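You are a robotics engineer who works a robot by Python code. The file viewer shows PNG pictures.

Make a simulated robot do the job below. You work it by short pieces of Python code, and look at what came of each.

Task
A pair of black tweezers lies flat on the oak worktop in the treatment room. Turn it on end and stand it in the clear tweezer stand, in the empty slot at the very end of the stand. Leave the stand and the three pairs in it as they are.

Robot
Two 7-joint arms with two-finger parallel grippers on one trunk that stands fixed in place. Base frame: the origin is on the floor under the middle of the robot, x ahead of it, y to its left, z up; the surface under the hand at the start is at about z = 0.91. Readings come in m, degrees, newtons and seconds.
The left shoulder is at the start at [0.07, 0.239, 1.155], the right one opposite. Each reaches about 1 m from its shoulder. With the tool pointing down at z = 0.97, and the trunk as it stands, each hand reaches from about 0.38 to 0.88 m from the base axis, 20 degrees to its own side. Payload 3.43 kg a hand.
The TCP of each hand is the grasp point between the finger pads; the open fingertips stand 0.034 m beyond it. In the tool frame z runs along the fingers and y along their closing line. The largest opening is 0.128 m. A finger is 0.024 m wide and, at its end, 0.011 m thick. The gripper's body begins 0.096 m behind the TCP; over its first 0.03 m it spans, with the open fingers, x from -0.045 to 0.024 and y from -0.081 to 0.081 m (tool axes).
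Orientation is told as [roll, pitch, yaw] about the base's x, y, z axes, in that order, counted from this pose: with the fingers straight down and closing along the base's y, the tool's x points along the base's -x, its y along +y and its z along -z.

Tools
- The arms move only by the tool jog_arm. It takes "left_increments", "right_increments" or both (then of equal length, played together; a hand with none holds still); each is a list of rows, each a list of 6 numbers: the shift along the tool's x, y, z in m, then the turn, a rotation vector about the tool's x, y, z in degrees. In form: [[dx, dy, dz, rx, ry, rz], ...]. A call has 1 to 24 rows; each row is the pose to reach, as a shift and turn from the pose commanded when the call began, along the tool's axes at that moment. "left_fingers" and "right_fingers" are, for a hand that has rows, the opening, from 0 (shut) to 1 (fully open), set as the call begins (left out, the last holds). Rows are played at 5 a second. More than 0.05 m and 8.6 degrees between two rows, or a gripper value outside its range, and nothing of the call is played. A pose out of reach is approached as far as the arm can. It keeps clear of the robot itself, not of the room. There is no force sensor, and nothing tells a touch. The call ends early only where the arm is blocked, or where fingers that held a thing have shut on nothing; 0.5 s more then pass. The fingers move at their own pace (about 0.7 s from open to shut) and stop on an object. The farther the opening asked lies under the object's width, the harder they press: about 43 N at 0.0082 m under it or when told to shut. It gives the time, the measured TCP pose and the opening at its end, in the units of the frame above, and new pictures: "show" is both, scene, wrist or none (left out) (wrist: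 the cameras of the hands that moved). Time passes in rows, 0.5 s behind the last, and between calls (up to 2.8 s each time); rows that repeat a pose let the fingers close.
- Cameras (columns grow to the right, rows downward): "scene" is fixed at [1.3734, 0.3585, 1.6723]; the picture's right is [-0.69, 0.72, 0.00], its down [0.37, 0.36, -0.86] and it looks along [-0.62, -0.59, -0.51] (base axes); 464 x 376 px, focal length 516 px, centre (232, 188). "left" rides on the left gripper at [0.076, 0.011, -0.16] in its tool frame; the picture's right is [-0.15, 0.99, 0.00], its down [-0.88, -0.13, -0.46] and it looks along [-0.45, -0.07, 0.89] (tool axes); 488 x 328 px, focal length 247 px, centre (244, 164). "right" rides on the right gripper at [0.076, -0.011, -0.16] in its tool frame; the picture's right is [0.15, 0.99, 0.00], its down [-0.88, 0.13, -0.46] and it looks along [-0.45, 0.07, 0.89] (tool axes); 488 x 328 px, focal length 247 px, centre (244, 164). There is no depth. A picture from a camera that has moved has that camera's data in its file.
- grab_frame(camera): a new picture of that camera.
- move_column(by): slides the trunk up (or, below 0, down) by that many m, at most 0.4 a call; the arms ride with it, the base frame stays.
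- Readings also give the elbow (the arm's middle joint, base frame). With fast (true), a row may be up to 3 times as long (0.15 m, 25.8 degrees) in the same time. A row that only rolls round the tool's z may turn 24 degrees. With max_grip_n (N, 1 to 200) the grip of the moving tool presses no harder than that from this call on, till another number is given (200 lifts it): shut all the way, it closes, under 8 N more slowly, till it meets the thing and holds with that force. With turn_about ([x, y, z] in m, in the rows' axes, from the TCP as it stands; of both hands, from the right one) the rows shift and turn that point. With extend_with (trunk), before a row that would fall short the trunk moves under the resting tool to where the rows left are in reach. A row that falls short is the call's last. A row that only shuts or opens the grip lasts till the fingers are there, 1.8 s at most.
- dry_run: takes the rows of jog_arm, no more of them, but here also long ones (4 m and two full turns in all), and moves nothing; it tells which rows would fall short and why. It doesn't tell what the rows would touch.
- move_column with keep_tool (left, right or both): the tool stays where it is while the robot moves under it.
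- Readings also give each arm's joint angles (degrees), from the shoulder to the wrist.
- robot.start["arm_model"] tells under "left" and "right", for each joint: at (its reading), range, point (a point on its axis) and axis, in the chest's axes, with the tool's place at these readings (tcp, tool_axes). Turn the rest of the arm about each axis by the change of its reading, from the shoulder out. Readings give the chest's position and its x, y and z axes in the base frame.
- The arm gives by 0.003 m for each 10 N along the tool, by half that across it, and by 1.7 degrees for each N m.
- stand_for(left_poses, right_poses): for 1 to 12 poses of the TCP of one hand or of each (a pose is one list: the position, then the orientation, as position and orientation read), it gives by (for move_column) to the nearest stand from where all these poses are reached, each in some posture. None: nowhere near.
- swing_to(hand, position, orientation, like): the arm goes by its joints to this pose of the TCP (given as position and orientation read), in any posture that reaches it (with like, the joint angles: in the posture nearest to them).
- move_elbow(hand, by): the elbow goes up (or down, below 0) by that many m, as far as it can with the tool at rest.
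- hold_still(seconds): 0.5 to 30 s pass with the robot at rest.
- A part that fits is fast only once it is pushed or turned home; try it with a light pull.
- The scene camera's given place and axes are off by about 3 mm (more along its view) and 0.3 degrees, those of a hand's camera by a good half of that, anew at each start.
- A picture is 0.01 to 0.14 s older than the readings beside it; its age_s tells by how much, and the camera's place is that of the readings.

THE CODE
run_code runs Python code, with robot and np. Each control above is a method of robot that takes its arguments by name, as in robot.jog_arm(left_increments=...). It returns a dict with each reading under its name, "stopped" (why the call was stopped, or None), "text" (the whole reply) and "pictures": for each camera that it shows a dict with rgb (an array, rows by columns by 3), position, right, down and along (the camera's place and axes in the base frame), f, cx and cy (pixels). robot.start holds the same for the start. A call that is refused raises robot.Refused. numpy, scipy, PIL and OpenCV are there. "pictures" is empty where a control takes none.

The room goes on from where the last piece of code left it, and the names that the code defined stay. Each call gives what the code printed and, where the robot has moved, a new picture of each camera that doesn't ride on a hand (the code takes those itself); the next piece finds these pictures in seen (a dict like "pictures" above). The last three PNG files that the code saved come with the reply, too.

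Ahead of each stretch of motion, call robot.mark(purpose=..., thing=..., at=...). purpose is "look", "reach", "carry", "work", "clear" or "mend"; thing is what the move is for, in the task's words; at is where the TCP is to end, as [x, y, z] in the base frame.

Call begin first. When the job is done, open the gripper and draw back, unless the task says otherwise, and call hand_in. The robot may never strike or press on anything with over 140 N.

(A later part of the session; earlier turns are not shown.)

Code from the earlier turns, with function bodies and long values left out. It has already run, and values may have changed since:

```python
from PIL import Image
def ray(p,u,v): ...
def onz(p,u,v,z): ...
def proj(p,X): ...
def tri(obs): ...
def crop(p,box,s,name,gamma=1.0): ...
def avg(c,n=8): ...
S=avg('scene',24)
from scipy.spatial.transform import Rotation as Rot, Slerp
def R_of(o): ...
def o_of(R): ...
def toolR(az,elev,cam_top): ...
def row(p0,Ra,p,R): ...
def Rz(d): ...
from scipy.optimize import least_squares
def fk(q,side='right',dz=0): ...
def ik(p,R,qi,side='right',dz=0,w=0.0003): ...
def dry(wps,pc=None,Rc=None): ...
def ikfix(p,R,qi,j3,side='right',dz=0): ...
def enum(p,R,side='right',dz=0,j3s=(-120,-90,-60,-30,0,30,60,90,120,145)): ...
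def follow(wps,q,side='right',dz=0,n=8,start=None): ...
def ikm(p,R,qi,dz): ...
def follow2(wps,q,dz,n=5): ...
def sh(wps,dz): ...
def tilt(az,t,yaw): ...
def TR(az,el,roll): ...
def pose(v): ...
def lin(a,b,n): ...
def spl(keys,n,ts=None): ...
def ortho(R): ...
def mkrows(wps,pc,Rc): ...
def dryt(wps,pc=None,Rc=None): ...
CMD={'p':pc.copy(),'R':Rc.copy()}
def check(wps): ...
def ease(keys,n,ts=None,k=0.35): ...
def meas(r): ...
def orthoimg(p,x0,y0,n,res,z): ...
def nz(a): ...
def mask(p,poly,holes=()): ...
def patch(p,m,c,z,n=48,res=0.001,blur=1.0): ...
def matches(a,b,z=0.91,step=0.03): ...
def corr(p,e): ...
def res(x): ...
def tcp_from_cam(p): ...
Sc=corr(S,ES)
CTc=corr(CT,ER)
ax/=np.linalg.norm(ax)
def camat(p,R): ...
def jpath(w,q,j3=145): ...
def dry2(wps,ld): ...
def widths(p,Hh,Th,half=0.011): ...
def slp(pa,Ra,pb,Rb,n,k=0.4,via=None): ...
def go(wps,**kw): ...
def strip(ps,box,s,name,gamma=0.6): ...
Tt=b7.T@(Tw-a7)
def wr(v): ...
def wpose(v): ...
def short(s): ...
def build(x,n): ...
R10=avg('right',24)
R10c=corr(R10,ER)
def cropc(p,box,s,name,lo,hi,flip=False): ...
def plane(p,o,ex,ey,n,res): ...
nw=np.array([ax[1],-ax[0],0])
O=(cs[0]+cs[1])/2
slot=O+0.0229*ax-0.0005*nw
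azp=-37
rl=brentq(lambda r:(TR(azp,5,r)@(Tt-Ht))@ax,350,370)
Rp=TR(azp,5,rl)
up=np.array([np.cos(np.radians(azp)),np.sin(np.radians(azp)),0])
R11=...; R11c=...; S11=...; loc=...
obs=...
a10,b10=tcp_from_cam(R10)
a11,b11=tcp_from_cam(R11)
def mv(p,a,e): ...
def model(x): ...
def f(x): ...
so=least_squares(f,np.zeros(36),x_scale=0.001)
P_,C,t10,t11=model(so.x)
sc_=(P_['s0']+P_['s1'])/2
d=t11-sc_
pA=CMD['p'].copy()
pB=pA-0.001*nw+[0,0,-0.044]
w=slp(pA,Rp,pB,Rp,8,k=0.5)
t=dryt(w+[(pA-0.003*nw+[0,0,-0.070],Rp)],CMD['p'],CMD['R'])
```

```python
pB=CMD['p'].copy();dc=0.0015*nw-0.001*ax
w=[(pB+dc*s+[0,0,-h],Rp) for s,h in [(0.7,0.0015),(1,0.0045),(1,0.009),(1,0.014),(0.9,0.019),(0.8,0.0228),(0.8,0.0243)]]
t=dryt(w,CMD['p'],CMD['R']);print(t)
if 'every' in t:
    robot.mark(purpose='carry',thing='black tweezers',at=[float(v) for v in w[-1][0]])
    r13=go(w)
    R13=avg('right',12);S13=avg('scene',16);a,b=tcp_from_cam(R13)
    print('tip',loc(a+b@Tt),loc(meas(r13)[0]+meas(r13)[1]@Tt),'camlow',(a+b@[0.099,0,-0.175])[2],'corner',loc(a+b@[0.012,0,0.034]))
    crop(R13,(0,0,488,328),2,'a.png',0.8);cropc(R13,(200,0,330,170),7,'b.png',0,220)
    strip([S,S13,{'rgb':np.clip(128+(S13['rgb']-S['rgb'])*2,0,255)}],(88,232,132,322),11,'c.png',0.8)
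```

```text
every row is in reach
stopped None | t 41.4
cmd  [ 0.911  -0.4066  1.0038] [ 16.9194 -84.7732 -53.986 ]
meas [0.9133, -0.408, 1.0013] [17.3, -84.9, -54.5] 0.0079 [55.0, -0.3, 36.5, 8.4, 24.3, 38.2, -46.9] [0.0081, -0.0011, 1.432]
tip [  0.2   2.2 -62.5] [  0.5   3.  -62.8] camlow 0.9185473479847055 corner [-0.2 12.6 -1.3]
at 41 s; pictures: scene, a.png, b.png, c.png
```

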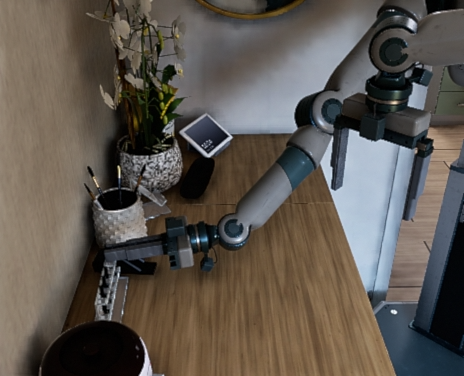

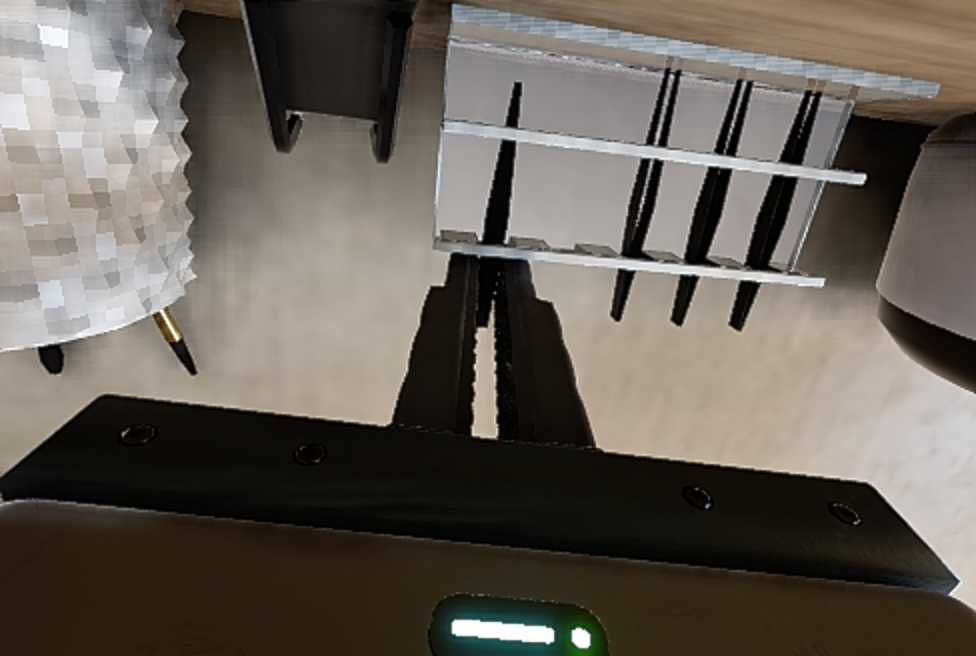

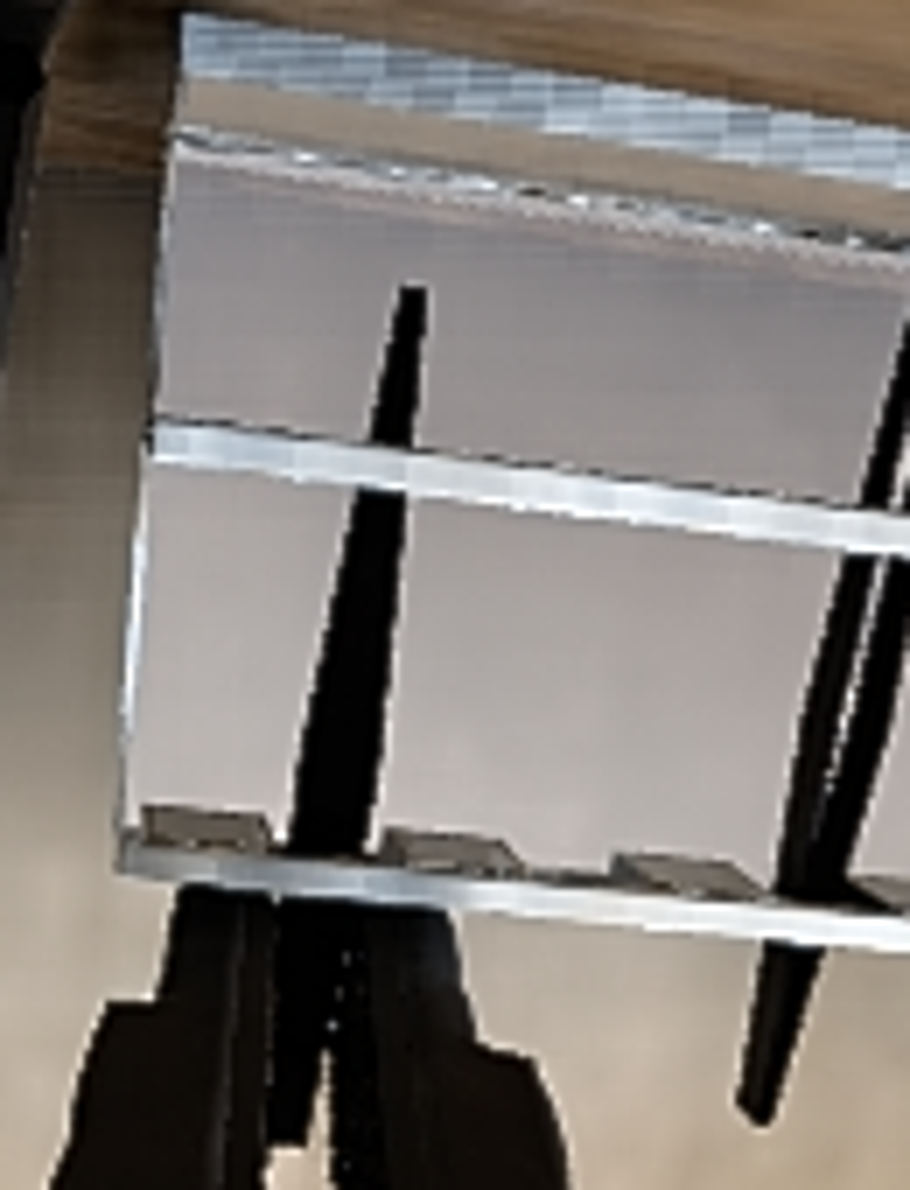

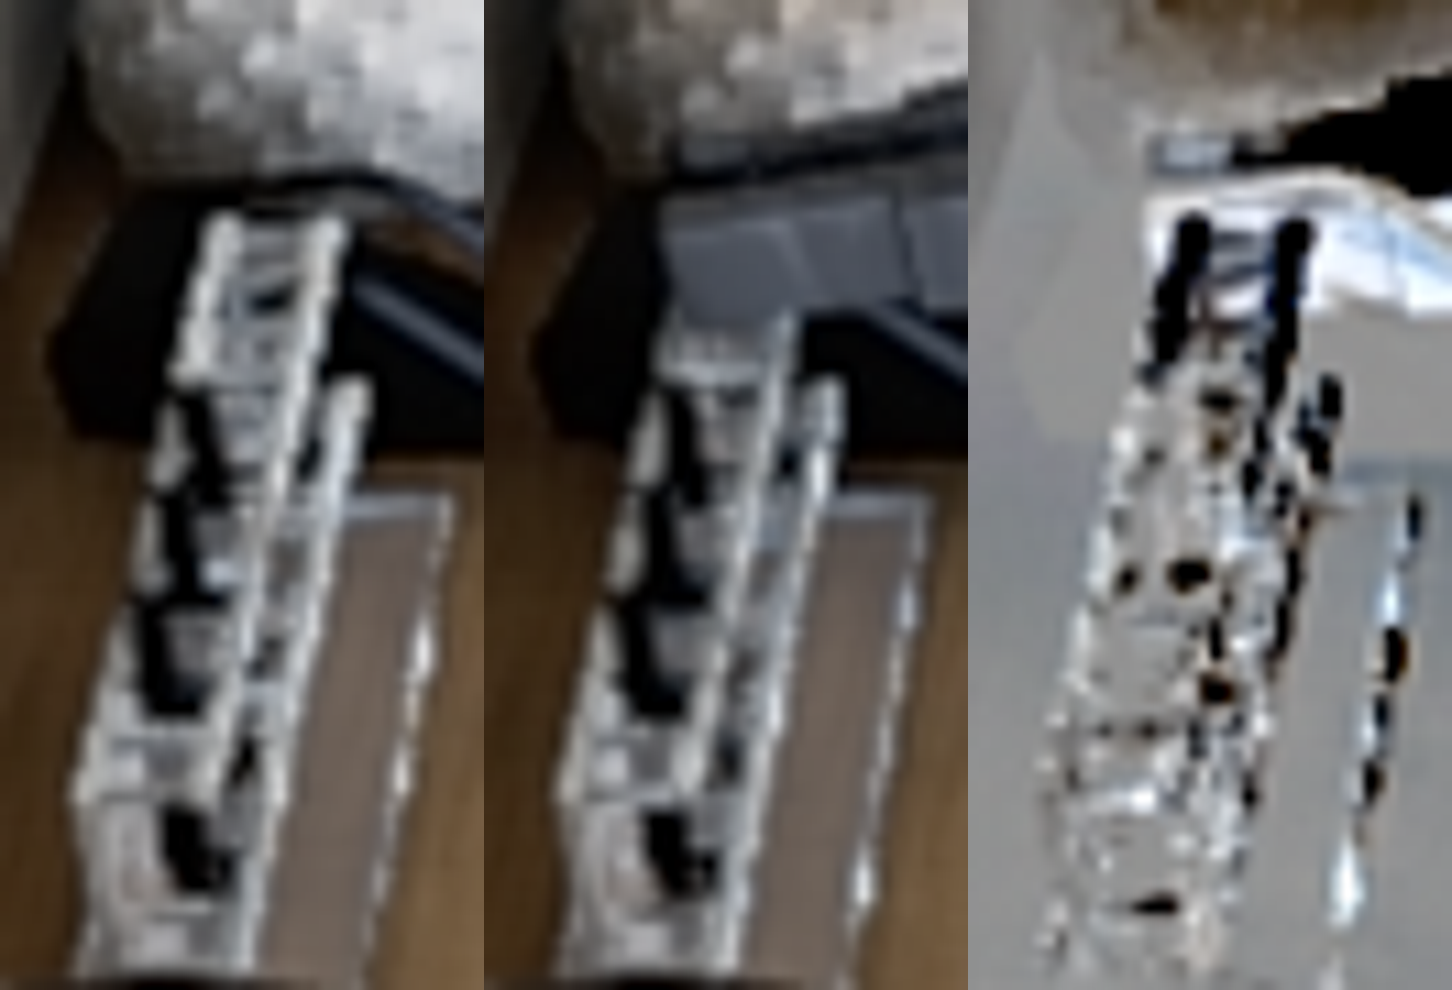

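```python
pC=CMD['p'].copy();opts={}
for back,upz,elf,azf in [(0.11,0.05,24,-30),(0.10,0.045,22,-30),(0.10,0.04,20,-26),(0.09,0.04,22,-30)]:
    keys=[[*pC,azp,5,rl],[*(pC-0.004*up+[0,0,0.009]),azp,5,rl],[*(pC-0.03*up+[0,0,0.026]),azp+1,9,rl],[*(pC-back*up+[0,0,upz]),azf,elf,rl]]
    w=[pose(v) for v in ease(keys,13,ts=[0,0.22,0.52,1],k=0.3)];opts[(back,elf)]=w
    print(back,upz,elf,azf,np.round(check(w),3),short(dryt(w,CMD['p'],CMD['R'])),proj(camat(*w[-1]),[*slot[:2],0.912]))
```

```text
0.11 0.05 24 -30 [0.015 2.808] every row is in reach [239.3514  34.9649]
0.1 0.045 22 -30 [0.013 2.474] every row is in reach [240.7197  29.9497]
0.1 0.04 20 -26 [0.013 2.61 ] every row is in reach [233.3277  27.3961]
0.09 0.04 22 -30 [0.012 2.474] every row is in reach [241.5978  30.814 ]
at 41 s; pictures: scene
```

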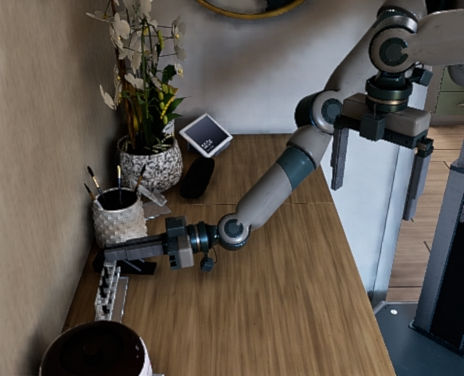

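```python
w=opts[(0.11,24)]
robot.mark(purpose='clear',thing='black tweezers',at=[float(v) for v in w[-1][0]])
r14=go([w[0]],right_fingers=0.19)
R14=avg('right',4);cropc(R14,(200,0,330,170),6,'b.png',0,220)
if r14['right_grip_width']>0.02:
    r15=go(w[1:])
    R15=avg('right',12);S15=avg('scene',16)
    im=Image.fromarray((255*(R15['rgb']/255)**0.8).astype(np.uint8)).crop((100,0,440,200)).rotate(180);im.resize((im.width*4,im.height*4),Image.BICUBIC).save('a.png')
    strip([S,S15,{'rgb':np.clip(128+(S15['rgb']-S['rgb'])*2,0,255)}],(88,232,132,322),11,'c.png',0.8)
```

```text
stopped None | t 42.4
cmd  [ 0.9108 -0.4064  1.0058] [ 16.9194 -84.7732 -53.986 ]
meas [0.9133, -0.4077, 1.0046] [16.8, -84.6, -54.0] 0.0242 [52.1, -2.6, 36.7, 17.0, 27.2, 33.8, -50.8] [0.0082, -0.0012, 1.432]
stopped None | t 48.3
cmd  [ 0.8232 -0.3404  1.0538] [  3.4208 -65.9545 -33.7449]
meas [0.8228, -0.3412, 1.0545] [3.3, -66.1, -33.8] 0.0242 [28.4, -1.8, 1.4, 80.9, 143.0, 51.3, -142.5] [0.0071, -0.0015, 1.4347]
at 48 s; pictures: scene, b.png, a.png, c.png
```

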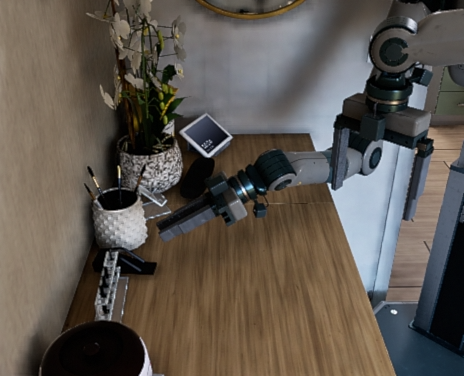

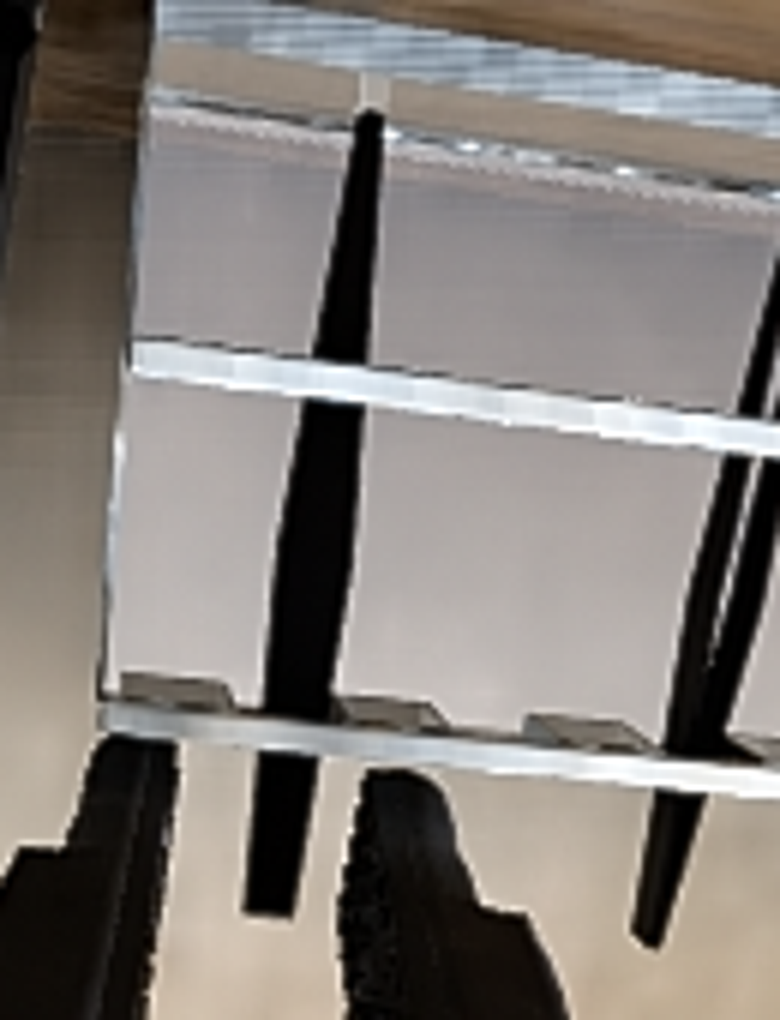

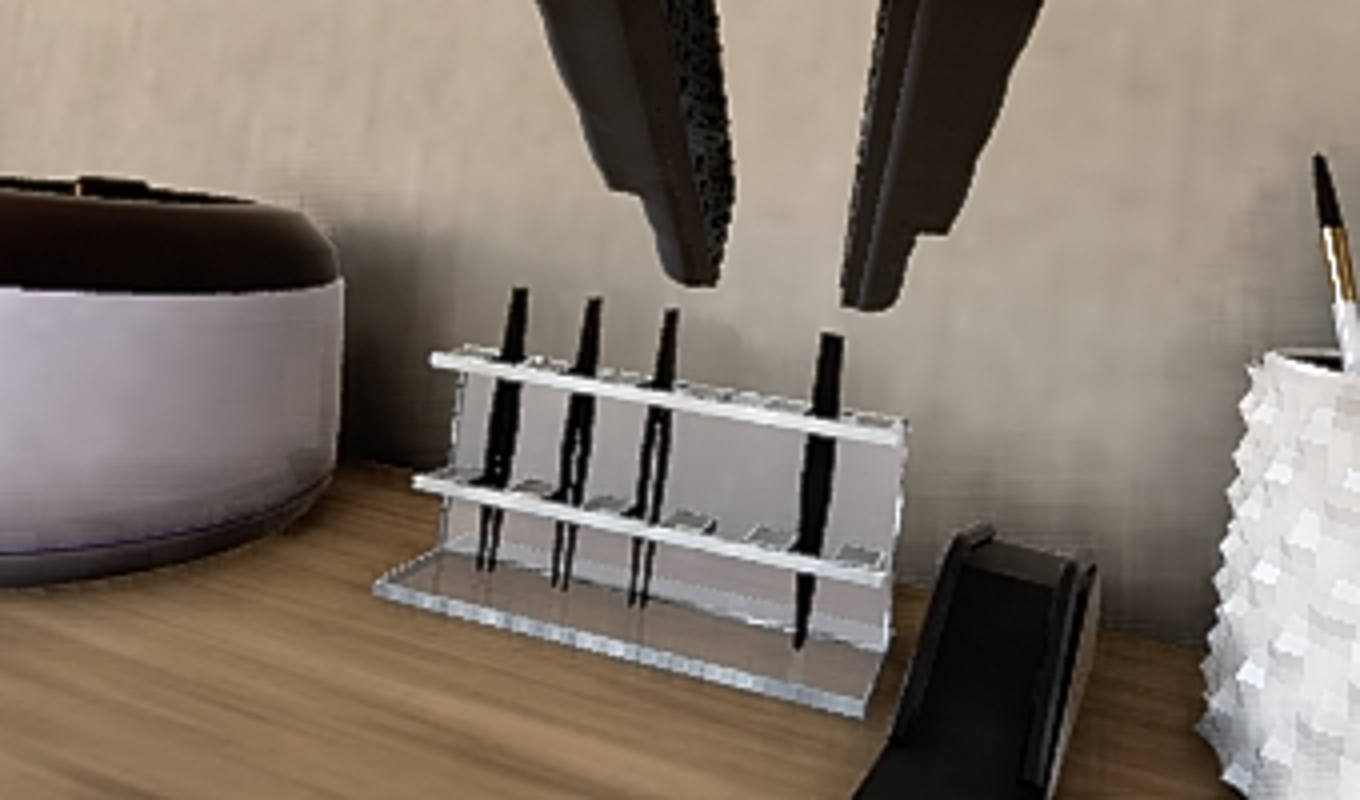

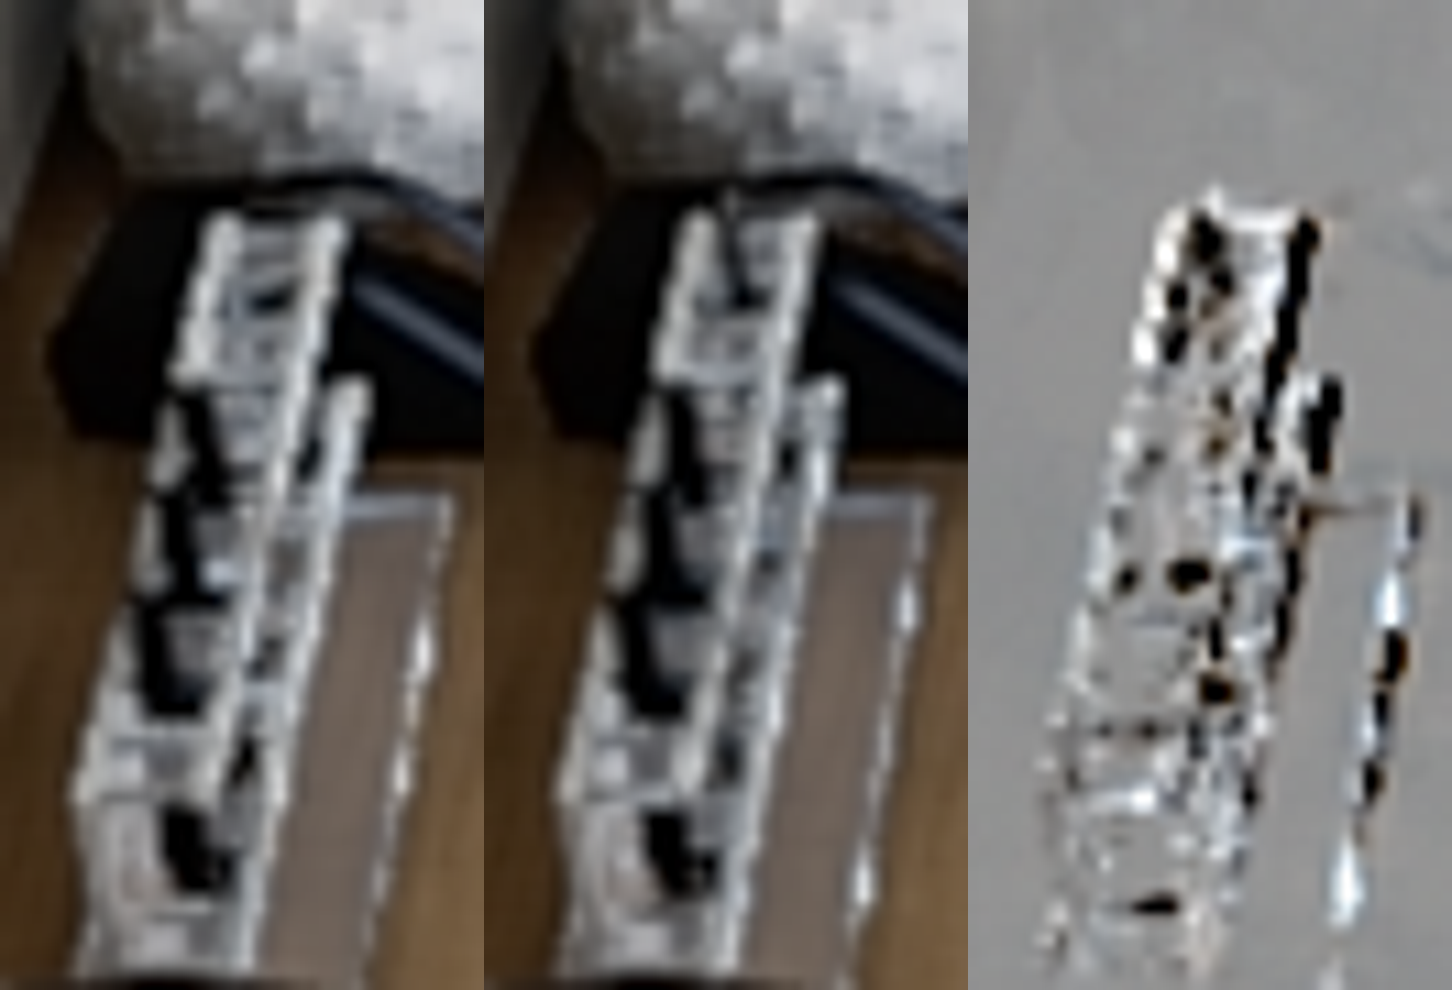

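Request:
hand_in()

```text
Handed in.
```

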